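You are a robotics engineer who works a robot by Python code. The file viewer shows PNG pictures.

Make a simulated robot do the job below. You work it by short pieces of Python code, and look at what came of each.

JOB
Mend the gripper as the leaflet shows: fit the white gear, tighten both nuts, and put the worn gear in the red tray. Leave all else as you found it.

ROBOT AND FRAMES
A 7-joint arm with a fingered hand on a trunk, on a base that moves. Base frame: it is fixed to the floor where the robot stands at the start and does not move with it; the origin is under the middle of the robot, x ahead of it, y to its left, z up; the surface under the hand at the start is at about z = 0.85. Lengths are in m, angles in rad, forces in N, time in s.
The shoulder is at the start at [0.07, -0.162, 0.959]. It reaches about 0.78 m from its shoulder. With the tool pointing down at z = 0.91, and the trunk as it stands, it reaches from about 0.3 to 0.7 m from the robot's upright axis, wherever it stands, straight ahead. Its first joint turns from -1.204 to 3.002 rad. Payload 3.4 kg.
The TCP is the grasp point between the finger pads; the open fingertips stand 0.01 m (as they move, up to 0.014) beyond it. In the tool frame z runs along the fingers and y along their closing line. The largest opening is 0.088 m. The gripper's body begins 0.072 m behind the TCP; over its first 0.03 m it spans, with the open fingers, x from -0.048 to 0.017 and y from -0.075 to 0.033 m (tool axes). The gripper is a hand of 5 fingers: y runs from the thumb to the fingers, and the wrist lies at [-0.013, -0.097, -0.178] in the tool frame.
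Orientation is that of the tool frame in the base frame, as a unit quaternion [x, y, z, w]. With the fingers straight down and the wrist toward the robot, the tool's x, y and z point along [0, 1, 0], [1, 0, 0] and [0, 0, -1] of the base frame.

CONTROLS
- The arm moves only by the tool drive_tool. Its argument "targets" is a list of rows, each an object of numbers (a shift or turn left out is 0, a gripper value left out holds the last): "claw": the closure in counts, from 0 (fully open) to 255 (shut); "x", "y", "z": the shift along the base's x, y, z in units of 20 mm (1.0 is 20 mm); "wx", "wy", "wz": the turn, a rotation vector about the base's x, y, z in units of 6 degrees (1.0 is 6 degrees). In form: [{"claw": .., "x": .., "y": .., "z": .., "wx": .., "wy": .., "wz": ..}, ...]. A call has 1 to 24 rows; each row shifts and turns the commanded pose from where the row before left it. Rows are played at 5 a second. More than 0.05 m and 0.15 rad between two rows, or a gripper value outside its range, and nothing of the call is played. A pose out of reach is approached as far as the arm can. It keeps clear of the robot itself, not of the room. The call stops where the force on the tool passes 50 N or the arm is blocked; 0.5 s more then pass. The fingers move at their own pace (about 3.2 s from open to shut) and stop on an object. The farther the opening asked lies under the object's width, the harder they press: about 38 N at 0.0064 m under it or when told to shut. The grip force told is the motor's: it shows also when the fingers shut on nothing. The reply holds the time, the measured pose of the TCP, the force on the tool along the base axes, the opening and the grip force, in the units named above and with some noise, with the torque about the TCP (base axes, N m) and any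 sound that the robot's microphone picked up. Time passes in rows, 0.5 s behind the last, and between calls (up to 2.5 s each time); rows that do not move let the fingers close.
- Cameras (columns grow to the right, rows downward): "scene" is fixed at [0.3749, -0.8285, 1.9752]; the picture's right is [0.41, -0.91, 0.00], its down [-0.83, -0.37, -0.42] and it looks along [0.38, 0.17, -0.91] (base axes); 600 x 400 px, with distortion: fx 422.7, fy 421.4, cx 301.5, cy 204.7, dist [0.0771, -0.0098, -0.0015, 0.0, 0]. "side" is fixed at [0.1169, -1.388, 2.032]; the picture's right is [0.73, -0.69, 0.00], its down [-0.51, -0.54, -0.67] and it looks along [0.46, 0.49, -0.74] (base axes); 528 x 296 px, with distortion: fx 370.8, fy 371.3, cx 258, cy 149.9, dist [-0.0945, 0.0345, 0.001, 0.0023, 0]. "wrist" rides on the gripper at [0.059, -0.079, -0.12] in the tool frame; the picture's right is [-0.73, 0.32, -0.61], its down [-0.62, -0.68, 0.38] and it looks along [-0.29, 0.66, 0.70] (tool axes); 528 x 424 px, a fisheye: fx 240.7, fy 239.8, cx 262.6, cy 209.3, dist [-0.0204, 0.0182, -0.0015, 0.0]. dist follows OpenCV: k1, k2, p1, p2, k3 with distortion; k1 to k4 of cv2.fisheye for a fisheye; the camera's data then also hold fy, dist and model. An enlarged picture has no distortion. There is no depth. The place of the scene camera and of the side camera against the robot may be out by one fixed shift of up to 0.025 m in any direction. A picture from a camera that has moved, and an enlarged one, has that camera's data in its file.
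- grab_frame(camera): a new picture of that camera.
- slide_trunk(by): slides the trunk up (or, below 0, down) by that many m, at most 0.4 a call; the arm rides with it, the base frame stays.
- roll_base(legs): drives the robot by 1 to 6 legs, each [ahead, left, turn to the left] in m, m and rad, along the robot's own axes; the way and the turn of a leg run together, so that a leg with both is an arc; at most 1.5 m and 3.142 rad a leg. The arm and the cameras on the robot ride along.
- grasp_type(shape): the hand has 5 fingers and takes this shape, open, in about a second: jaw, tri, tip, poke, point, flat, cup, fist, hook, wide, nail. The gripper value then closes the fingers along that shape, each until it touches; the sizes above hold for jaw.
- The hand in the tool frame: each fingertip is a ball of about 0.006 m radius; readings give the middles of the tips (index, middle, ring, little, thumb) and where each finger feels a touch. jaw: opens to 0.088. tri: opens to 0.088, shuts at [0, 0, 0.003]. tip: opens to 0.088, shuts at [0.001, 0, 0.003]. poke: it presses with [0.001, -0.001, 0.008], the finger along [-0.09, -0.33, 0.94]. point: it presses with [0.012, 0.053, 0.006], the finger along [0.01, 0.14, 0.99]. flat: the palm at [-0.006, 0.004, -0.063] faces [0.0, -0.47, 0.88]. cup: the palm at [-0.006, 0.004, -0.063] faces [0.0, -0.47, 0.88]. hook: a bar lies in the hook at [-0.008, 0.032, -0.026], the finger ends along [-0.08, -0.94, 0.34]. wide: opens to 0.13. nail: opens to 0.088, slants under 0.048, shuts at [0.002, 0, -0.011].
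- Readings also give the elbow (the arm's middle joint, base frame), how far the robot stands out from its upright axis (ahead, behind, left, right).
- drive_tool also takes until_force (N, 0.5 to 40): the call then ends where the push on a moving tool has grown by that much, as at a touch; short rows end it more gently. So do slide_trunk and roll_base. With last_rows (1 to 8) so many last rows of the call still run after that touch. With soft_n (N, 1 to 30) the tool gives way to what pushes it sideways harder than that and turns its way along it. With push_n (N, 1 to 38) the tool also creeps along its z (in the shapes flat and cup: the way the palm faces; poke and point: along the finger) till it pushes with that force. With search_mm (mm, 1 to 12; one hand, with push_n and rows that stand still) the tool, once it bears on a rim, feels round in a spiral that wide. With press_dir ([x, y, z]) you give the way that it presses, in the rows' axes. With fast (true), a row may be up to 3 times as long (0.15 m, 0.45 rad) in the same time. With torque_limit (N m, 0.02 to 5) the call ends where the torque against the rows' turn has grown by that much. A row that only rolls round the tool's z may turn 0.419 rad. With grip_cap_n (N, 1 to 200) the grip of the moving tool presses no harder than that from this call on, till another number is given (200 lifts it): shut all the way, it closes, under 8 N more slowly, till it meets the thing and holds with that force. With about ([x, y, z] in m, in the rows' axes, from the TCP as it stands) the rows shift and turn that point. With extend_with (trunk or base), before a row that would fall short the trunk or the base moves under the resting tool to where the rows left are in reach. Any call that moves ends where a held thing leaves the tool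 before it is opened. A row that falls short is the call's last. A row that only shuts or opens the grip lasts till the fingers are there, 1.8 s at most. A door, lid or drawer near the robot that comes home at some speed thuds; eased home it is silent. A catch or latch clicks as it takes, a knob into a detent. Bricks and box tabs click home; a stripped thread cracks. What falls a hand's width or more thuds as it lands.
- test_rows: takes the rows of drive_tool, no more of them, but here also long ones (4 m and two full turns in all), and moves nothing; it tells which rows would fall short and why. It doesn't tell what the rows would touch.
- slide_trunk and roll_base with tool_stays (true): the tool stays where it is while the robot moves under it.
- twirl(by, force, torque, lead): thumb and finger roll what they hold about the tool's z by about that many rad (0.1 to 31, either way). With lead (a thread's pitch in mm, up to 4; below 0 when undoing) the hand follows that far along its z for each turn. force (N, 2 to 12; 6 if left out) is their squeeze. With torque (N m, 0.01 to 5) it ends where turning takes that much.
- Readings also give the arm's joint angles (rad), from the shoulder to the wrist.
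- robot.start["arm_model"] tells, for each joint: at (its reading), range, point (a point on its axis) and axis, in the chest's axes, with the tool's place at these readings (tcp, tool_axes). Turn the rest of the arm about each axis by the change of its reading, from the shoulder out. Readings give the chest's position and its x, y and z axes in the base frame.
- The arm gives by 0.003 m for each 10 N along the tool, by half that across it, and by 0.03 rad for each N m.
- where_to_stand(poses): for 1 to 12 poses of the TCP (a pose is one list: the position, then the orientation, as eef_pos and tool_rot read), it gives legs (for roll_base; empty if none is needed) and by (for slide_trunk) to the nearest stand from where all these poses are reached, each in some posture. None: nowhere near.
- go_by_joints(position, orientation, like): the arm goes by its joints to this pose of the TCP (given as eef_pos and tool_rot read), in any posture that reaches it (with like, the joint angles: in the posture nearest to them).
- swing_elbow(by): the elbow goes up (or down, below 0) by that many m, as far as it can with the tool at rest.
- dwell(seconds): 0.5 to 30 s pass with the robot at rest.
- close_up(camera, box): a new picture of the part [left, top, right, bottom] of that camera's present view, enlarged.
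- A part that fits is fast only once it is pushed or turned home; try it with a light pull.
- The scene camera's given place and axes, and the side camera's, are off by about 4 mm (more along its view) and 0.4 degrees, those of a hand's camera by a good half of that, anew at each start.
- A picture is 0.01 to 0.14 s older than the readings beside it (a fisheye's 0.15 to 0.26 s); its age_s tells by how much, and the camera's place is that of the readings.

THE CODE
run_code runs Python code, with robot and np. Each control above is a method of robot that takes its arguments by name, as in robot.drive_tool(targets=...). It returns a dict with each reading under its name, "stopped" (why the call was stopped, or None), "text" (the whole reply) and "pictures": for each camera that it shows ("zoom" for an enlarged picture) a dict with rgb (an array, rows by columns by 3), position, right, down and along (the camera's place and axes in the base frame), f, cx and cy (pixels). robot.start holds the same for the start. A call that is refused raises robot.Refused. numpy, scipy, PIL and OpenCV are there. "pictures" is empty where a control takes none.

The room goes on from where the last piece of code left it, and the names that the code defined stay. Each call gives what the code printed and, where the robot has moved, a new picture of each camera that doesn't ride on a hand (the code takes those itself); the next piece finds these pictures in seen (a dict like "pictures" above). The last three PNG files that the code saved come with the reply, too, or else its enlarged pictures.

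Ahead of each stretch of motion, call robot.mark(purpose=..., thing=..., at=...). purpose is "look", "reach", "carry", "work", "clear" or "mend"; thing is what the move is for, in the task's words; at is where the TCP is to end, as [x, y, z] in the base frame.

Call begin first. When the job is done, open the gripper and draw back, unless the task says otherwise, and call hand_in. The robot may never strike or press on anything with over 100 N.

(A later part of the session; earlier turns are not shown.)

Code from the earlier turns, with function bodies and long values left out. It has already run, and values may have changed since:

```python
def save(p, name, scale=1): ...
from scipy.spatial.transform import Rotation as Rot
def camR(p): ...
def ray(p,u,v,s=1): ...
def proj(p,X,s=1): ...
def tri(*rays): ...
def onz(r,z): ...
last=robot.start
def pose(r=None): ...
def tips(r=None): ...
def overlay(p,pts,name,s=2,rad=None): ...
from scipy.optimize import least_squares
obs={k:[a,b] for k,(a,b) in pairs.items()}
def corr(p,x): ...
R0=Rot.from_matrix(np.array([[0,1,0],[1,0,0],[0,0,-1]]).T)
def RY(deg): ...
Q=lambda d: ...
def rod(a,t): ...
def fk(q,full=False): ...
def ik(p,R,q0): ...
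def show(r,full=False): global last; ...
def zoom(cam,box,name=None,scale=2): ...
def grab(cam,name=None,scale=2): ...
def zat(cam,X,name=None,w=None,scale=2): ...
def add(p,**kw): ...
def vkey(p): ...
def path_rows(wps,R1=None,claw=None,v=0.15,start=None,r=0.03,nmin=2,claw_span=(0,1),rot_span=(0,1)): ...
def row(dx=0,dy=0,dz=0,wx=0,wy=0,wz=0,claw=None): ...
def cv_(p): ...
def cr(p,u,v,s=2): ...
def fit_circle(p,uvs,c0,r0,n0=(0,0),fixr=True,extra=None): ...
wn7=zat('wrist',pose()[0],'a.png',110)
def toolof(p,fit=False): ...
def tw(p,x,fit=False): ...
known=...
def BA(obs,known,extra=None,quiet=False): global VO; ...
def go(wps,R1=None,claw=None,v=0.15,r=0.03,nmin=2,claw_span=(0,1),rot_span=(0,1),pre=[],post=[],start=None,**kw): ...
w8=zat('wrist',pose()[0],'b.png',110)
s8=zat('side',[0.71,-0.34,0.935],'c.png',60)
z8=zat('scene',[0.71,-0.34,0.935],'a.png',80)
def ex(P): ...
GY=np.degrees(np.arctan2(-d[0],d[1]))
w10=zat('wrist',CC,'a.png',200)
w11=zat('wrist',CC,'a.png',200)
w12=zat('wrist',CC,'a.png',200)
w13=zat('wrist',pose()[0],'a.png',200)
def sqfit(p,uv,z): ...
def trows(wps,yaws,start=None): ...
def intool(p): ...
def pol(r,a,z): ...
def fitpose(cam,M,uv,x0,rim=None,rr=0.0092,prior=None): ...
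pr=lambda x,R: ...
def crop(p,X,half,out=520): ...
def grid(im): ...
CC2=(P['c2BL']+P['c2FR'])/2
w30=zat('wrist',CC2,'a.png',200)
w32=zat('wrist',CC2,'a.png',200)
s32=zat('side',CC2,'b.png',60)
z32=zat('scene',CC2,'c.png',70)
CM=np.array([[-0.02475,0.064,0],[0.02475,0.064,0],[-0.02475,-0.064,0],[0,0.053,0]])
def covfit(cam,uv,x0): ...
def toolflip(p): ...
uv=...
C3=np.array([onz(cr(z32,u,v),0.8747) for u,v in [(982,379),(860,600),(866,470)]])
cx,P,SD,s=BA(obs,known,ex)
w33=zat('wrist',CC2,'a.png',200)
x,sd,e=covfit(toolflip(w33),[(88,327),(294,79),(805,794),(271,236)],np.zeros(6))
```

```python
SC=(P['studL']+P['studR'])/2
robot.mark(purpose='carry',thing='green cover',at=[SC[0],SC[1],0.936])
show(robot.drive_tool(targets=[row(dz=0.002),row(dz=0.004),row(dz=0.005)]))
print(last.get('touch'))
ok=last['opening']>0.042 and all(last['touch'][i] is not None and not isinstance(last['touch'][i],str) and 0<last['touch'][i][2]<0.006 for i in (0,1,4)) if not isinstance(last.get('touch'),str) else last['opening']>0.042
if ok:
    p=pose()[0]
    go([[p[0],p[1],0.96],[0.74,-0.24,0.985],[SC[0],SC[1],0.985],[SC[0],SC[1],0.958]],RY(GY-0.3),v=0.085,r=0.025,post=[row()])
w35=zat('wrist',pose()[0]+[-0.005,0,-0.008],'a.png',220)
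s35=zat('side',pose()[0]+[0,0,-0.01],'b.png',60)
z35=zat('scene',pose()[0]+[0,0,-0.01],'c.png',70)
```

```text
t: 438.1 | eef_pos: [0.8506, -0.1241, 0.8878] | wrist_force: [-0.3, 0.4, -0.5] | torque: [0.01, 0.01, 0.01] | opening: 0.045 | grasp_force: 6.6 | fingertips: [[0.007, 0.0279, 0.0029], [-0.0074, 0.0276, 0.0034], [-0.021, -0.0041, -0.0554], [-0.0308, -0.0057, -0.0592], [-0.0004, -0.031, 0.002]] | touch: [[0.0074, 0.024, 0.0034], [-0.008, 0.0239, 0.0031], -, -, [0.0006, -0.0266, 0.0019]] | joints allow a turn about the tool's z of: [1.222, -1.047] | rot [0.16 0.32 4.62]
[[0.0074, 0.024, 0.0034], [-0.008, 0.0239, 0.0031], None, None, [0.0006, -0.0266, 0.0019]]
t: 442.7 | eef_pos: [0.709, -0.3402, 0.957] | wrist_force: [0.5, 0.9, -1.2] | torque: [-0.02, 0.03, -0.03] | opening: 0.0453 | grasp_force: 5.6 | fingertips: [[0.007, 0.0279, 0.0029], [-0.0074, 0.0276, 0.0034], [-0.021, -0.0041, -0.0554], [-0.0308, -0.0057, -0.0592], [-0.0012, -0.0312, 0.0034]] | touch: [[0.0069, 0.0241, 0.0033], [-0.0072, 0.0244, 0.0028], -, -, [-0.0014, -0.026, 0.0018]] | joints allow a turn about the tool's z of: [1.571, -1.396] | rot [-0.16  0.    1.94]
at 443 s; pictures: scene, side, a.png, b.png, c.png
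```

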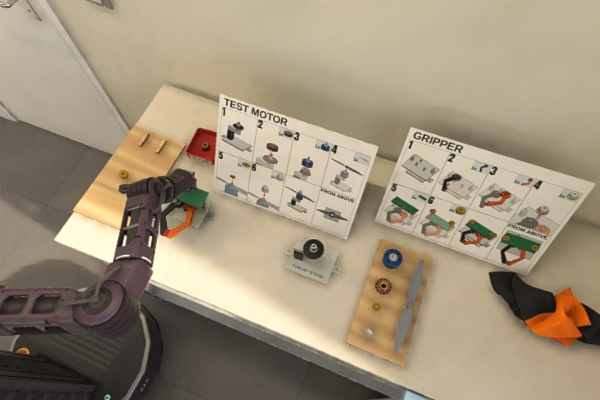

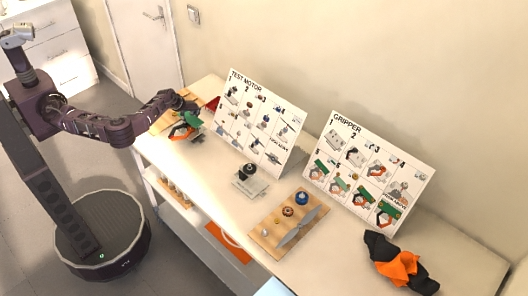

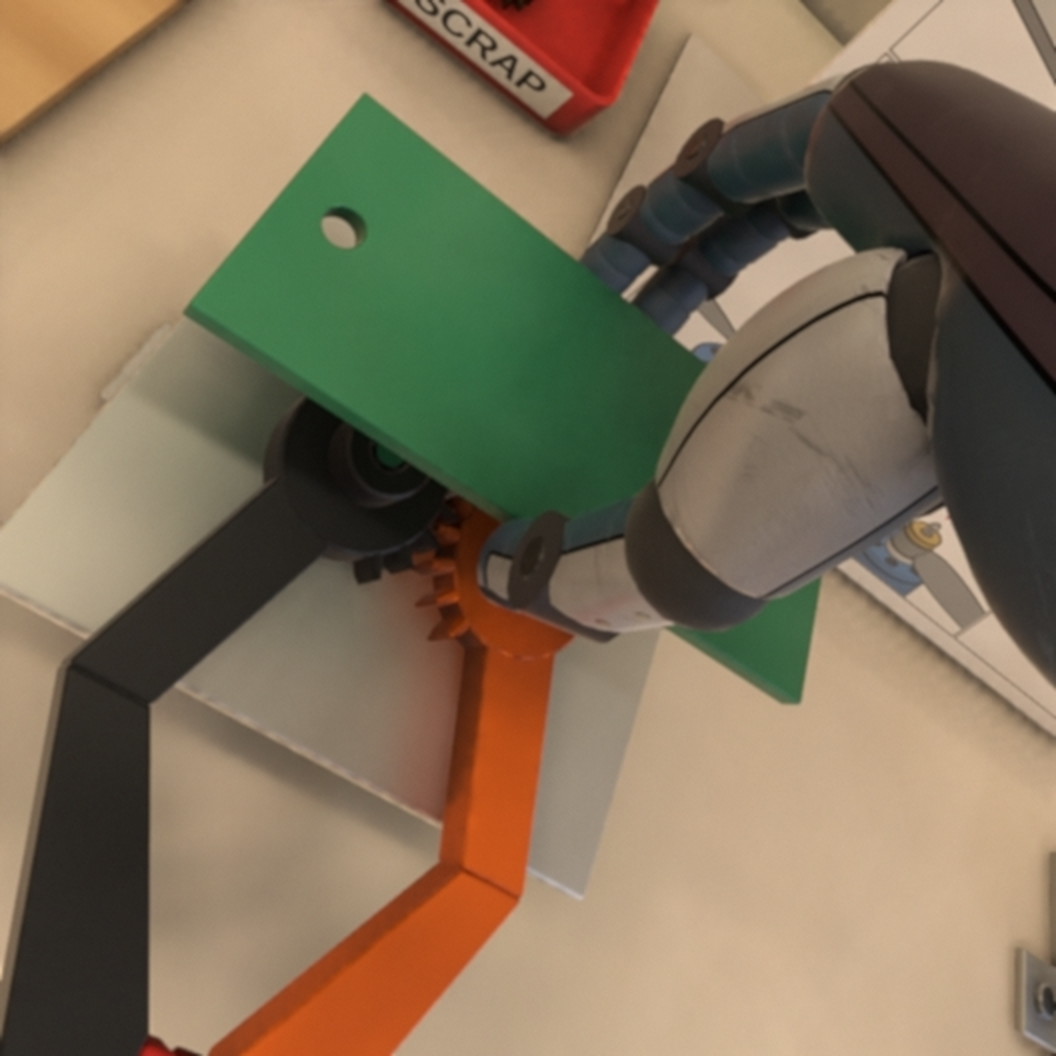

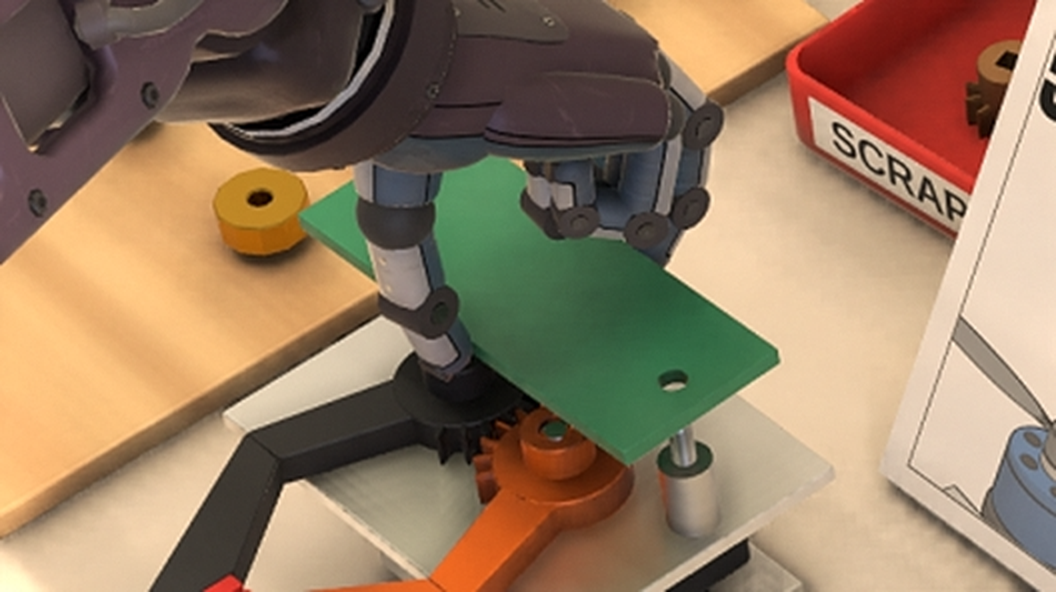

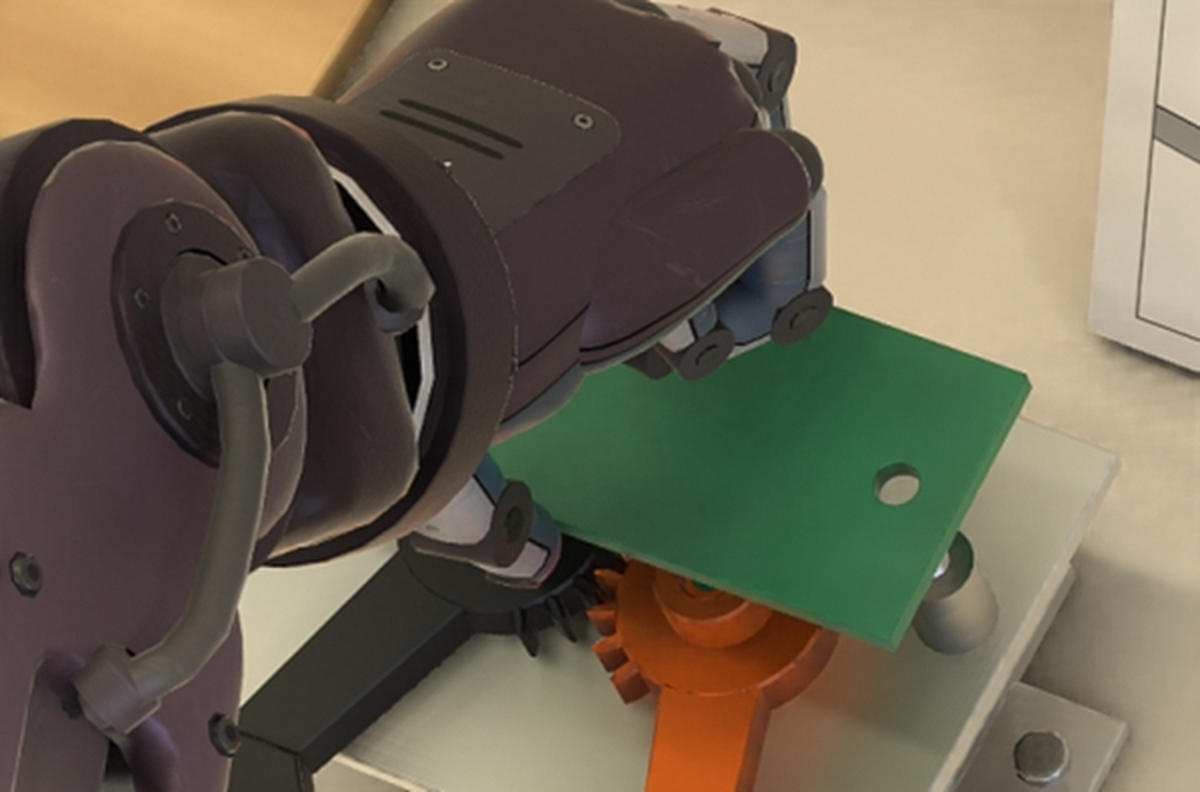

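```python
CP=dict(FL=[-0.02485,0.064,0],BL=[0.02485,0.064,0],FR=[-0.02485,-0.064,0],BR=[0.02485,-0.064,0],HL=[0,0.053,0],HR=[0,-0.053,0])
def cover_pose(wv,wo,fixed,x0):
    cw=corr(wv,cx)
    def res(x):
        R=Rot.from_rotvec([x[3],x[4],0])*Rot.from_euler('z',x[5]); o=[]
        for k,uv in wo.items(): o+=list((proj(cw,x[:3]+x[6:9]+R.apply(CP[k]),2)[0]-uv)/1.5)
        for p,d in fixed:
            for k,uv in d.items(): o+=list((proj(cv_(p),x[:3]+R.apply(CP[k]),2)[0]-uv)/(0.8 if k[0]=='H' else 1.2))
        return np.r_[o,x[6:9]/[0.0008,0.0008,0.0012]]
    s=least_squares(res,np.r_[x0,0,0,0.03,0,0,0],x_scale=[.001]*3+[.01]*3+[.001]*3); x=s.x
    R=Rot.from_rotvec([x[3],x[4],0])*Rot.from_euler('z',x[5]); sd=np.sqrt(np.diag(np.linalg.inv(s.jac.T@s.jac)))
    print('c',x[:3],sd[:3],'ang',np.degrees(x[3:6]),np.degrees(sd[3:6]),'woff',x[6:],np.abs(s.fun).max())
    print('holeL-stud',x[:3]+R.apply([0,0.053,-0.005])-P['studL'],'holeR-stud',x[:3]+R.apply([0,-0.053,-0.005])-P['studR'])
    return x,R
print('reference: seated before removal')
cover_pose(w10,dict(FL=(73,331),BL=(286,87),FR=(784,827)),[(s8,dict(FL=(316,239),BL=(469,145),BR=(788,385),FR=(635,483))),(z8,dict(FL=(248,405),BL=(380,188),BR=(983,416),FR=(861,644)))],SC)
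print('reference: on rails')
cover_pose(w32,dict(FL=(81,354),BL=(280,90),FR=(815,794),HL=(263,253)),[(s32,dict(FL=(334,248),FR=(627,438),BR=(757,354),HR=(666,379))),(z32,dict(BR=(982,379),FR=(860,600),HR=(866,470)))],CC2)
print('now')
xc,Rc=cover_pose(w35,dict(FL=(189,308),BL=(366,92),FR=(801,702),HL=(344,228)),[(s35,dict(FL=(299,215),FR=(626,455),BR=(778,350),HR=(673,381))),(z35,dict(BR=(1028,374),FR=(891,643),HR=(897,484)))],SC)
```

```text
reference: seated before removal
c [ 0.7091 -0.3412  0.9347] [0.0002 0.0003 0.0004] ang [ 0.1621 -0.2404  2.2596] [0.1402 0.3037 0.0815] woff [0.0001 0.0002 0.0001] 1.970083081049836
holeL-stud [ 0.0001 -0.0002 -0.0132] holeR-stud [ 0.0003 -0.0001 -0.0137]
reference: on rails
c [ 0.8506 -0.1242  0.8758] [0.0002 0.0003 0.0004] ang [ 0.1264 -0.3861  4.9715] [0.2002 0.3333 0.1298] woff [ 0.0011 -0.001  -0.0011] 2.065264655569763
holeL-stud [ 0.139   0.2166 -0.0721] holeR-stud [ 0.1443  0.217  -0.0725]
now
c [ 0.7091 -0.3402  0.9556] [0.0002 0.0002 0.0004] ang [-0.1725 -1.3764  3.4973] [0.1997 0.3576 0.1262] woff [ 0.0002  0.0005 -0.0003] 1.6625935944256298
holeL-stud [-0.001   0.0007  0.0073] holeR-stud [0.0015 0.0009 0.0075]
at 443 s; pictures: none, as the robot has not moved
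```

```python
show(robot.drive_tool(targets=[row(-0.0002/3,-0.0008/3,-0.005/3,0.3/3,1.1/3,-1.3/3)]*3+[row()]))
w36=zat('wrist',pose()[0]+[-0.005,0,-0.008],'a.png',220)
s36=zat('side',pose()[0]+[0,0,-0.01],'b.png',60)
z36=zat('scene',pose()[0]+[0,0,-0.01],'c.png',70)
```

```text
t: 443.6 | eef_pos: [0.7103, -0.3417, 0.9518] | wrist_force: [-1.2, -0.9, -1.4] | torque: [-0.01, 0.06, 0.01] | opening: 0.045 | grasp_force: 6.1 | fingertips: [[0.007, 0.0279, 0.0029], [-0.0074, 0.0276, 0.0034], [-0.021, -0.0041, -0.0554], [-0.0308, -0.0057, -0.0592], [0.0009, -0.0311, 0.0031]] | touch: [[0.0071, 0.0248, 0.0025], [-0.0073, 0.024, 0.0035], -, -, [0.0, -0.0264, 0.0037]] | joints allow a turn about the tool's z of: [1.571, -1.396] | rot [0.32 0.81 0.97]
at 444 s; pictures: scene, side, a.png, b.png, c.png
```

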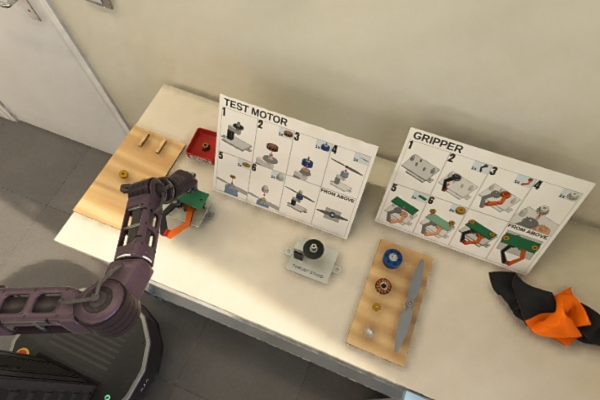

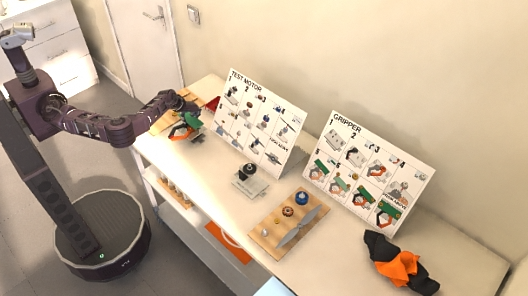

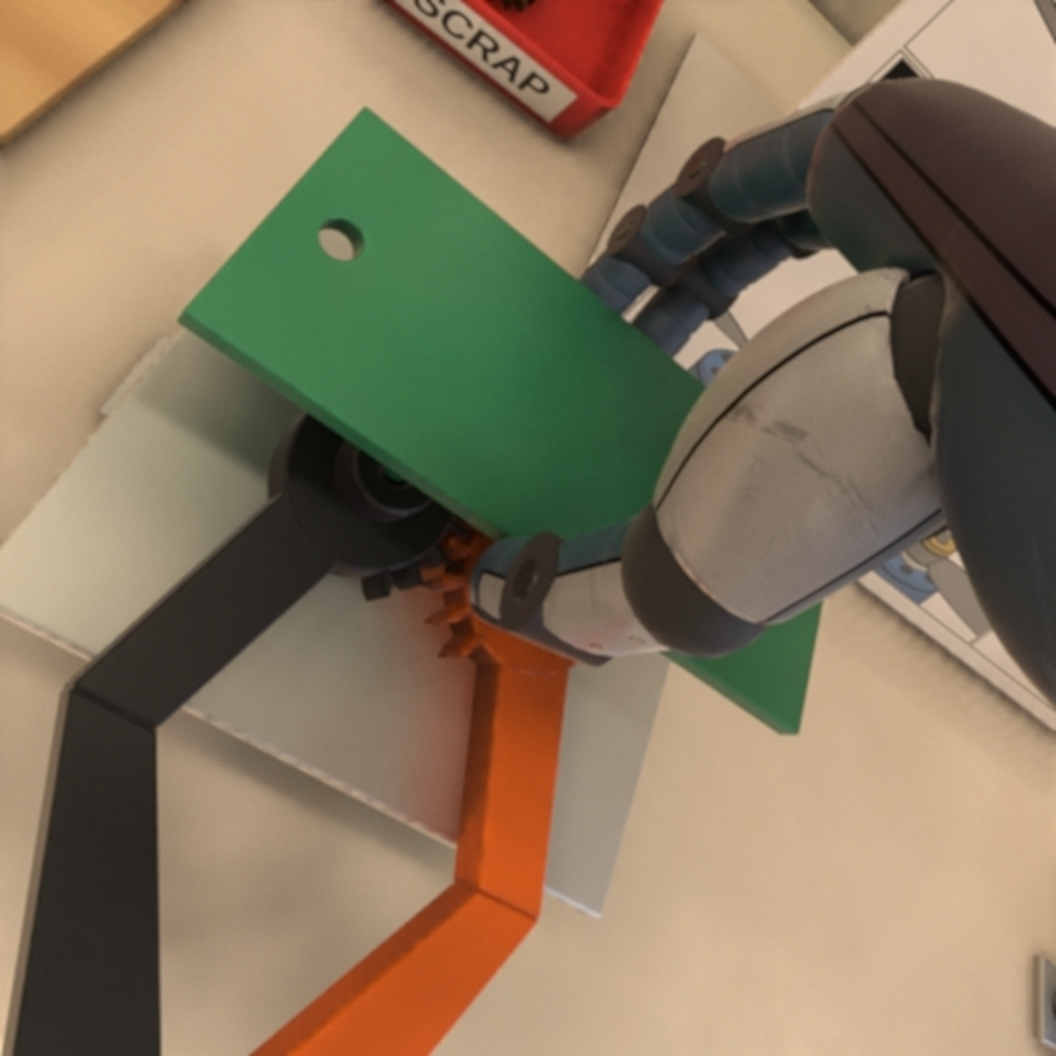

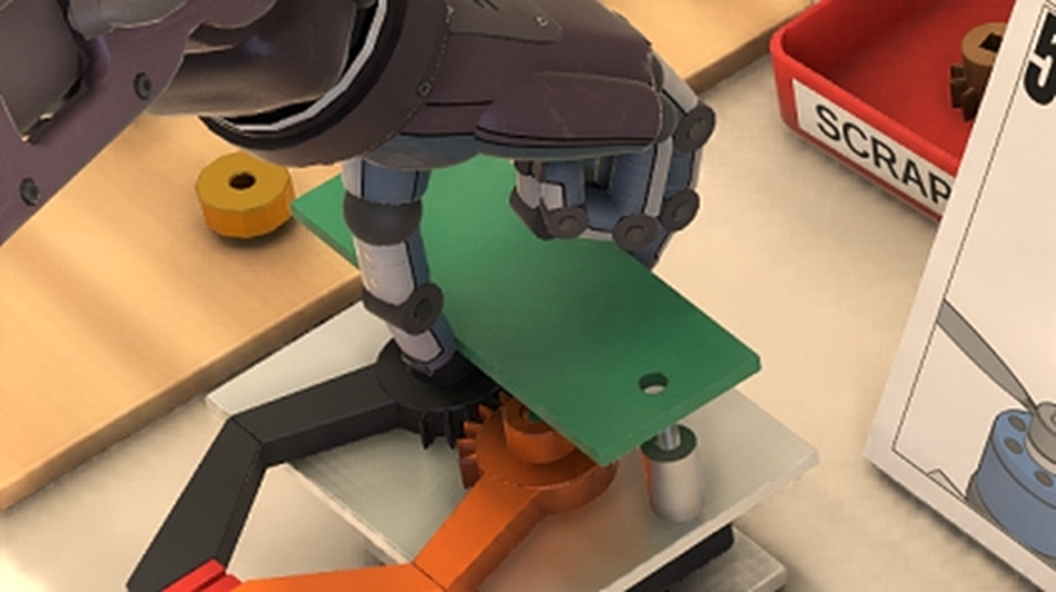

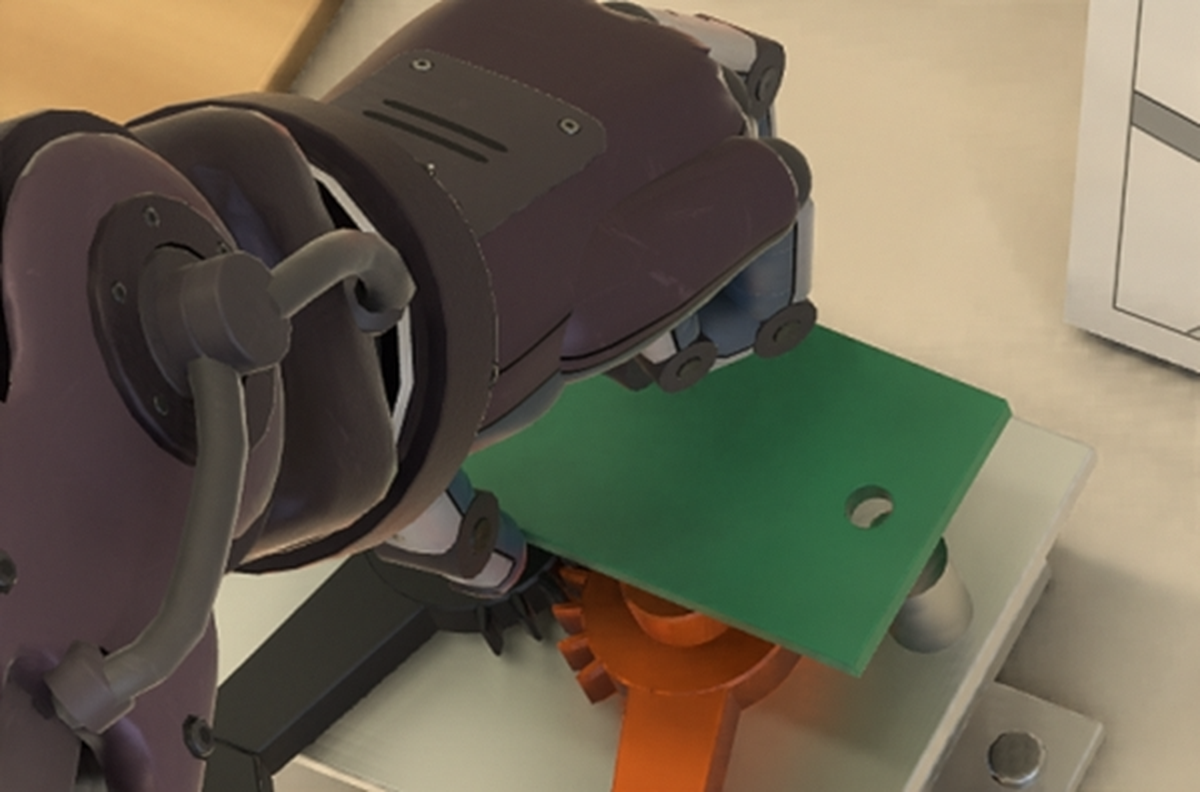

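```python
xc,Rc=cover_pose(w36,dict(FL=(183,315),BL=(367,105),FR=(797,734),HL=(341,239)),[(s36,dict(FL=(290,204),FR=(602,457),BR=(760,356),HR=(653,383))),(z36,dict(BR=(1006,400),FR=(857,668),HR=(870,507)))],SC)
```

```text
c [ 0.7085 -0.3409  0.9514] [0.0002 0.0002 0.0004] ang [-0.0172 -0.9471  1.1195] [0.1991 0.3548 0.1236] woff [-0.0003 -0.0008 -0.0008] 1.685349090961381
holeL-stud [0.0006 0.0001 0.0033] holeR-stud [-0.0013  0.0002  0.0031]
at 444 s; pictures: none, as the robot has not moved
```

```python
robot.mark(purpose='work',thing='green cover',at=[SC[0],SC[1],0.935])
show(robot.drive_tool(targets=[row(0.0002,-0.0001,-0.001,0,0.2,0.4)]*2+[row(dz=-0.001)]*4+[row(dz=-0.0015)]*5+[row(dz=-0.001)]*6,until_force=3.0))
w37=zat('wrist',pose()[0]+[-0.005,0,-0.008],'a.png',220)
s37=zat('side',pose()[0]+[0,0,-0.005],'b.png',60)
z37=zat('scene',pose()[0]+[0,0,-0.005],'c.png',70)
```

```text
t: 447.6 | eef_pos: [0.7086, -0.3411, 0.9353] | wrist_force: [-0.9, 0.8, -0.4] | torque: [0.03, 0.01, 0.04] | opening: 0.0449 | grasp_force: 6.0 | fingertips: [[0.007, 0.0279, 0.0029], [-0.0074, 0.0276, 0.0034], [-0.021, -0.0041, -0.0554], [-0.0308, -0.0057, -0.0592], [0.0002, -0.032, 0.0024]] | touch: [[0.0067, 0.0243, 0.0036], [-0.0076, 0.0237, 0.0036], -, -, [0.0004, -0.0258, 0.0023]] | joints allow a turn about the tool's z of: [1.571, -1.396] | stopped in row 17: the force on the tool changed by as much as was asked; the commanded pose now lies on the row's line, as far along as the tool got | rot [0.24 1.22 1.46]
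at 448 s; pictures: scene, side, a.png, b.png, c.png
```

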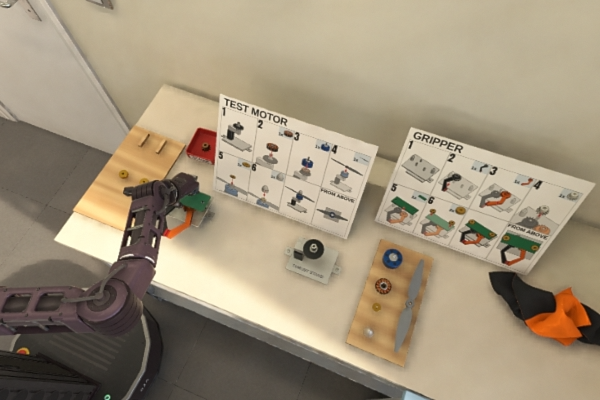

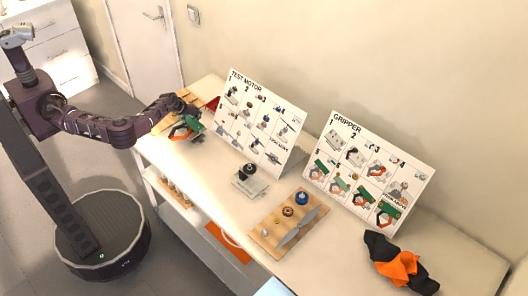

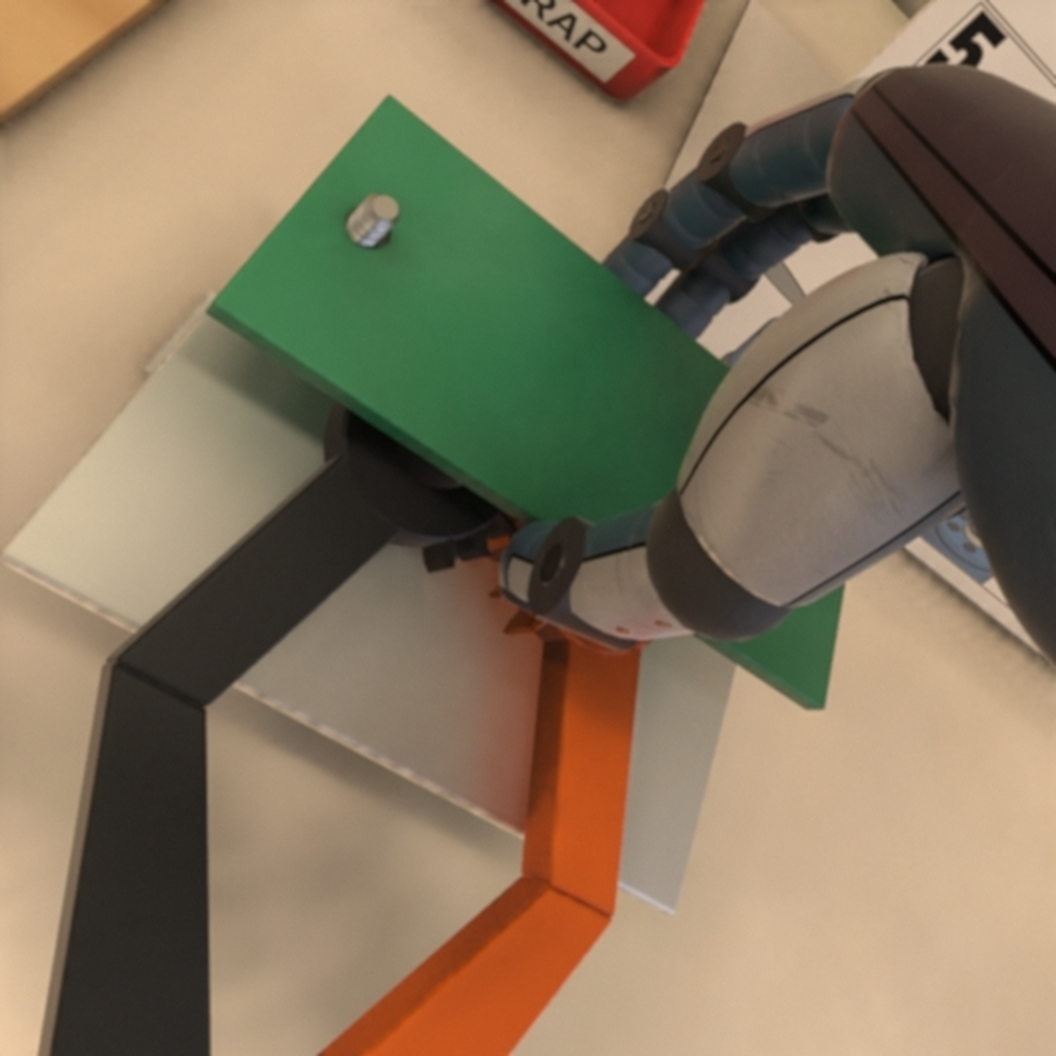

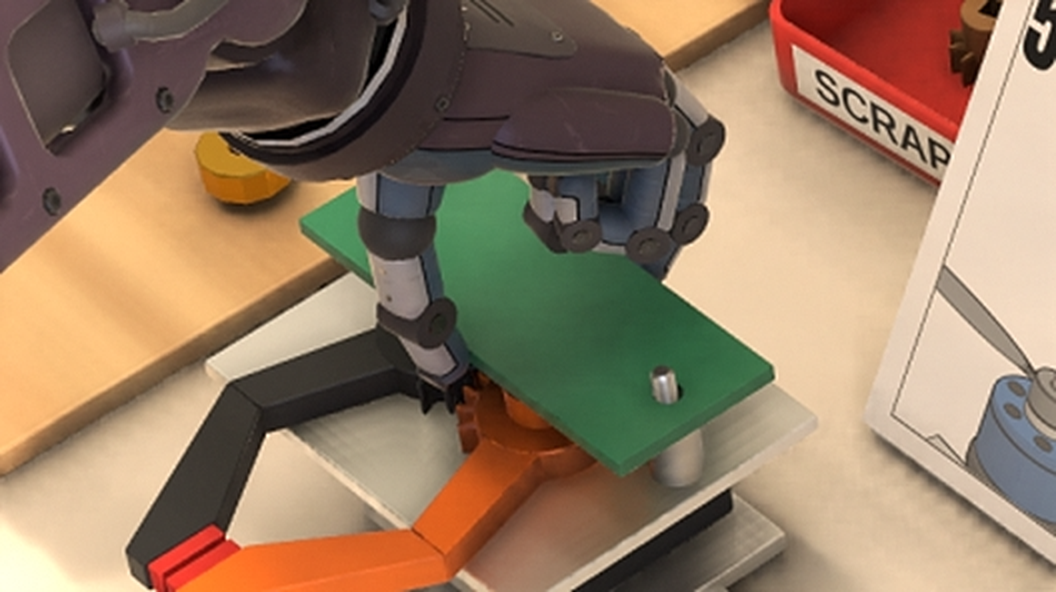

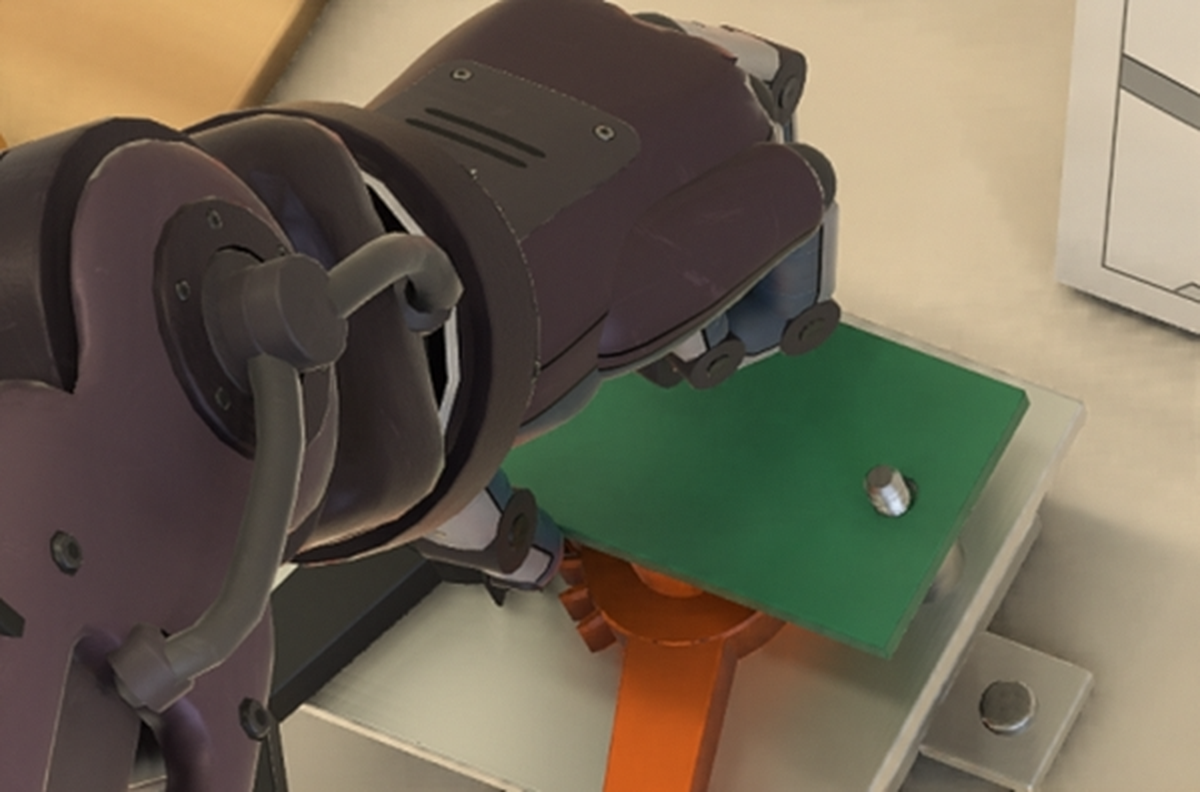

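```python
def vang(p,uvs,c):
    d=np.array([onz(cr(p,u,v),c[2])-c for u,v in uvs]); return np.degrees(np.angle(np.sum(np.exp(12j*np.arctan2(d[:,1],d[:,0])))))/12%30
print('nut2 vertices',vang(w8,[(521,317),(452,346),(415,412),(416,504),(688,468),(692,551)],onz(cr(w8,565,484),P['nut2'][2])),'nut1',vang(wn7,[(521,318),(452,348),(416,416),(419,509),(461,596),(534,657),(612,660),(669,619),(697,540),(690,456)],onz(cr(wn7,568,481),P['nut1'][2])))
N=P['nut2'].copy(); print(N,P['nut1'])
robot.mark(purpose='clear',thing='green cover',at=[SC[0],SC[1],0.97])
show(robot.drive_tool(targets=[row(claw=75)]))
robot.mark(purpose='reach',thing='right nut',at=[N[0],N[1],0.871])
p=pose()[0]
go([[p[0],p[1],0.99],[N[0],N[1],0.98],[N[0],N[1],0.905]],RY(15),v=0.11,r=0.03,rot_span=(0.15,0.9))
show(robot.grasp_type(shape='tip'))
w38=zat('wrist',N,'a.png',110)
s38=zat('side',[0.71,-0.34,0.935],'b.png',60)
z38=zat('scene',[0.71,-0.34,0.935],'c.png',80)
```

```text
nut2 vertices 27.45725492832829 nut1 28.798281802643892
[ 0.7201 -0.1801  0.8734] [ 0.7186 -0.1111  0.8736]
t: 448.9 | eef_pos: [0.7095, -0.3419, 0.9357] | wrist_force: [-0.4, 0.5, -0.5] | mean force: [-0.12, -0.07, 0.3] | torque: [0.01, 0.02, -0.01] | opening: 0.0621 | grasp_force: 0.1 | fingertips: [[0.0082, 0.0369, 0.0026], [-0.0063, 0.0367, 0.0028], [-0.0211, -0.0061, -0.0489], [-0.0295, -0.0074, -0.0549], [-0.0003, -0.0383, 0.0016]] | joints allow a turn about the tool's z of: [1.571, -1.396] | rot [0.24 1.38 1.46]
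t: 451.9 | eef_pos: [0.7211, -0.1796, 0.9036] | wrist_force: [0.4, -0.9, 0.3] | torque: [0.01, 0.0, -0.01] | opening: 0.0621 | grasp_force: 0.1 | fingertips: [[0.0082, 0.0369, 0.0026], [-0.0063, 0.0367, 0.0028], [-0.0203, -0.0069, -0.0473], [-0.0299, -0.0072, -0.0525], [-0.0003, -0.0383, 0.0016]] | joints allow a turn about the tool's z of: [1.92, -0.349] | rot [ 0.    0.16 14.95]
t: 452.8 | eef_pos: [0.7211, -0.1797, 0.9038] | wrist_force: [-0.3, 0.4, -0.4] | torque: [0.03, 0.02, 0.01] | opening: 0.0832 | grasp_force: 0.0 | fingertips: [[0.001, 0.0467, 0.0026], [-0.0078, -0.0035, -0.0355], [-0.0203, -0.0069, -0.0473], [-0.0299, -0.0072, -0.0525], [-0.0001, -0.0505, 0.001]] | rot [-0.16  0.16 14.95]
at 453 s; pictures: scene, side, a.png, b.png, c.png
```

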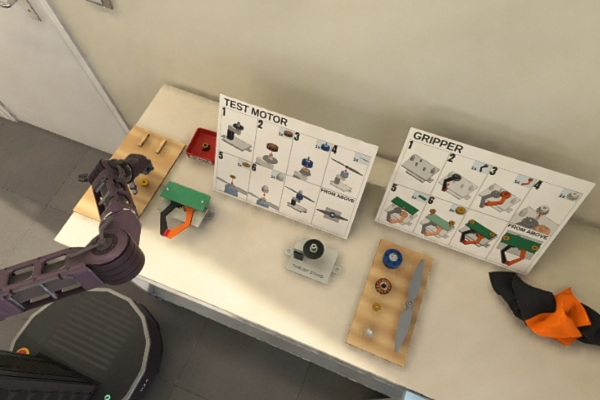

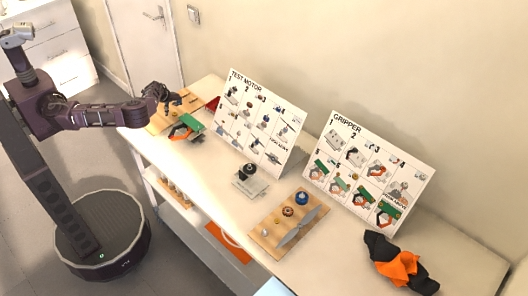

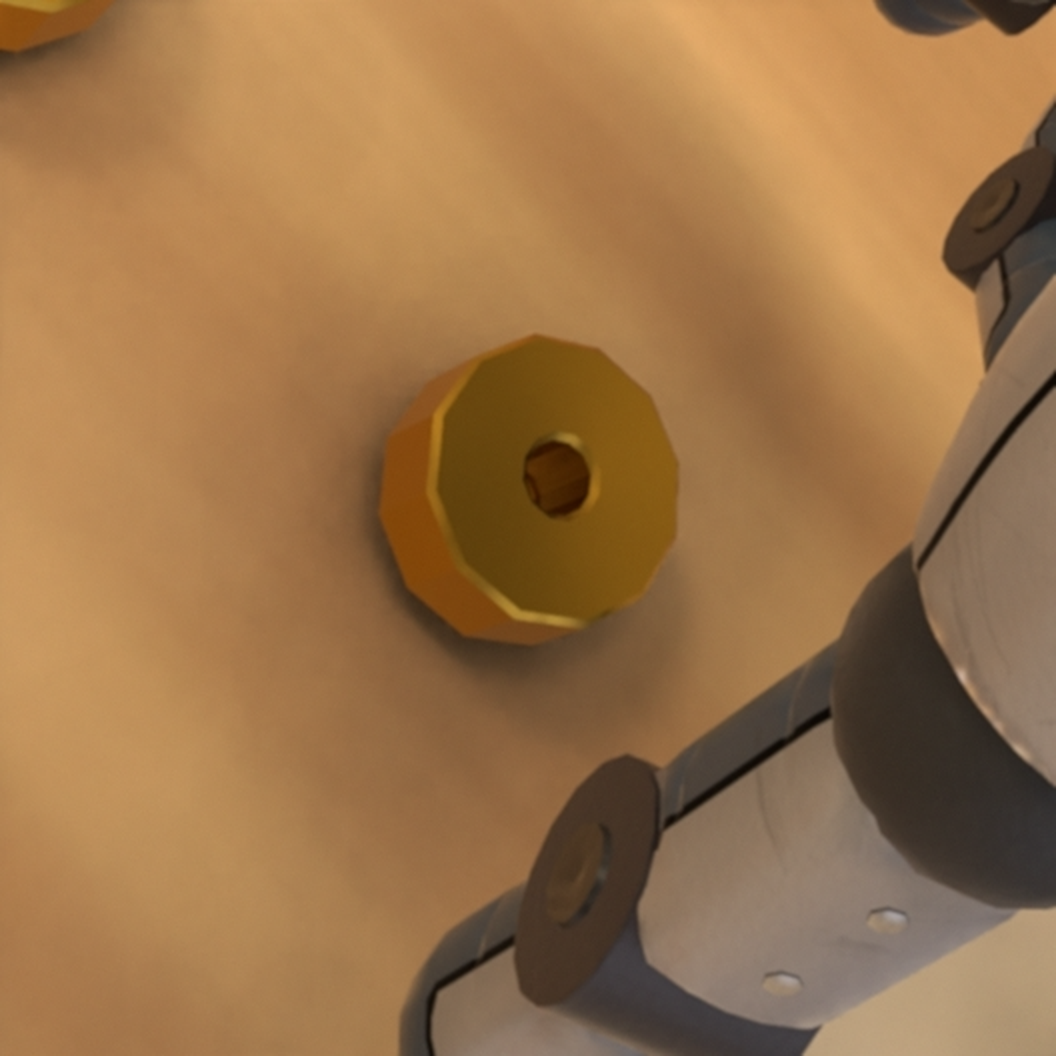

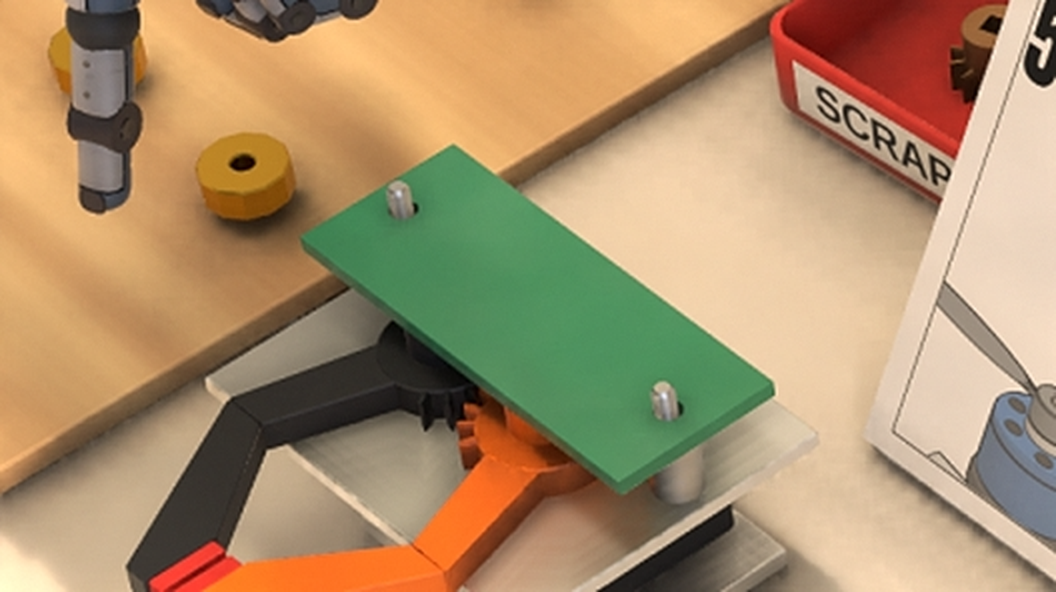

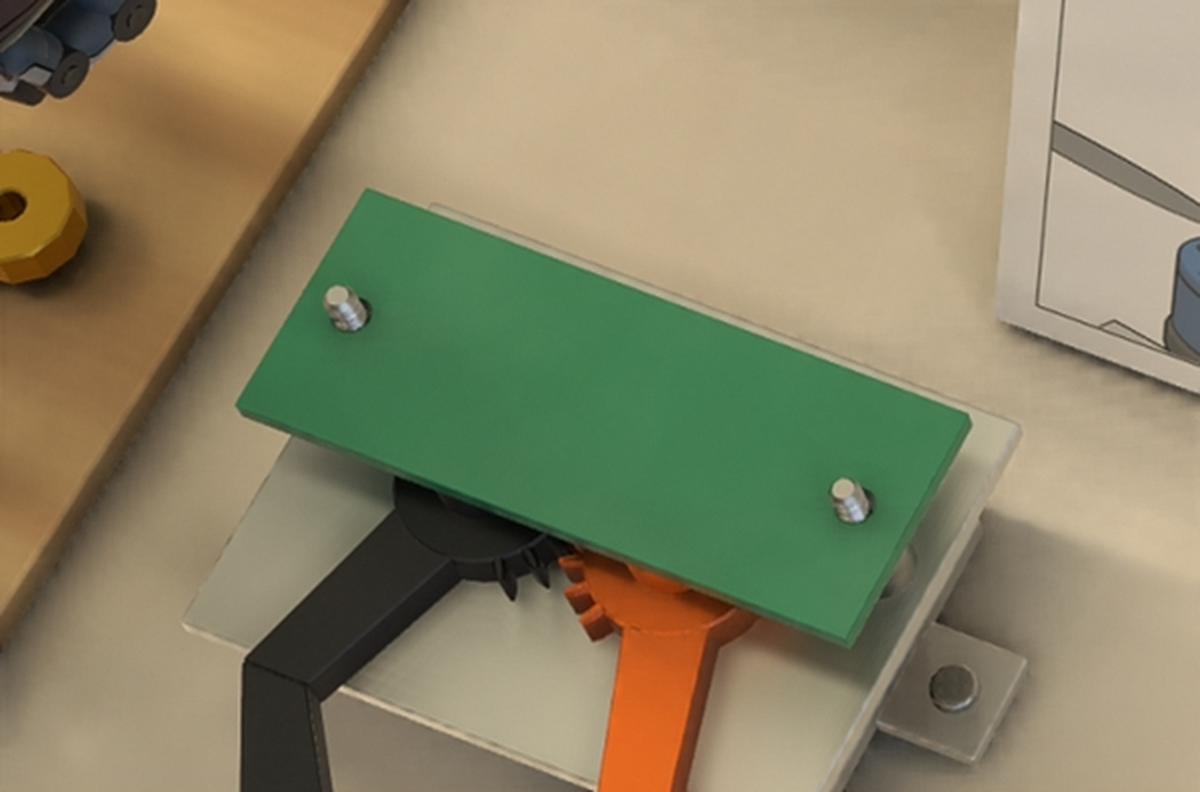

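```python
add(w38,nut2=(561,477,2))
cx,P,SD,s=BA(obs,known,ex)
N=P['nut2'].copy()
va=vang(w38,[(535,333),(600,347),(651,397),(679,463),(677,535),(645,596),(581,629),(512,617),(455,566),(428,491),(434,414),(476,356)],onz(cr(w38,561,477),N[2])); print(N,va)
t,R=toolof(w38,True); print(t); t=0.5*t+0.5*pose()[0]
go([N+RY(va-15).apply([0,0.0007,0])+[0,0,-0.0018]],RY(va-15),claw=150,v=0.025,start=(t,R),post=[row()])
w39=zat('wrist',N,'a.png',110)
s39=zat('side',N,'b.png',40)
```

```text
outlier bFR side (478, 543) [-2.2473 -1.6082]
outlier known wrist (610, 300) [-2.4629  0.9506]
outlier known wrist (739, 204) [0.3442 4.5237]
[ 0.7202 -0.18    0.8733] 23.62520686614604
[ 0.7205 -0.1812  0.9045]
t: 454.6 | eef_pos: [0.7206, -0.18, 0.8724] | wrist_force: [-0.3, -0.2, 0.6] | torque: [0.0, -0.01, 0.01] | opening: 0.0353 | grasp_force: 0.0 | fingertips: [[-0.0002, 0.024, 0.0033], [-0.008, -0.0032, -0.0403], [-0.0203, -0.0069, -0.0473], [-0.0299, -0.0072, -0.0525], [0.0004, -0.0247, 0.0029]] | joints allow a turn about the tool's z of: [1.92, -0.349] | rot [-0.08 -0.08  8.92]
at 455 s; pictures: scene, side, a.png, b.png
```

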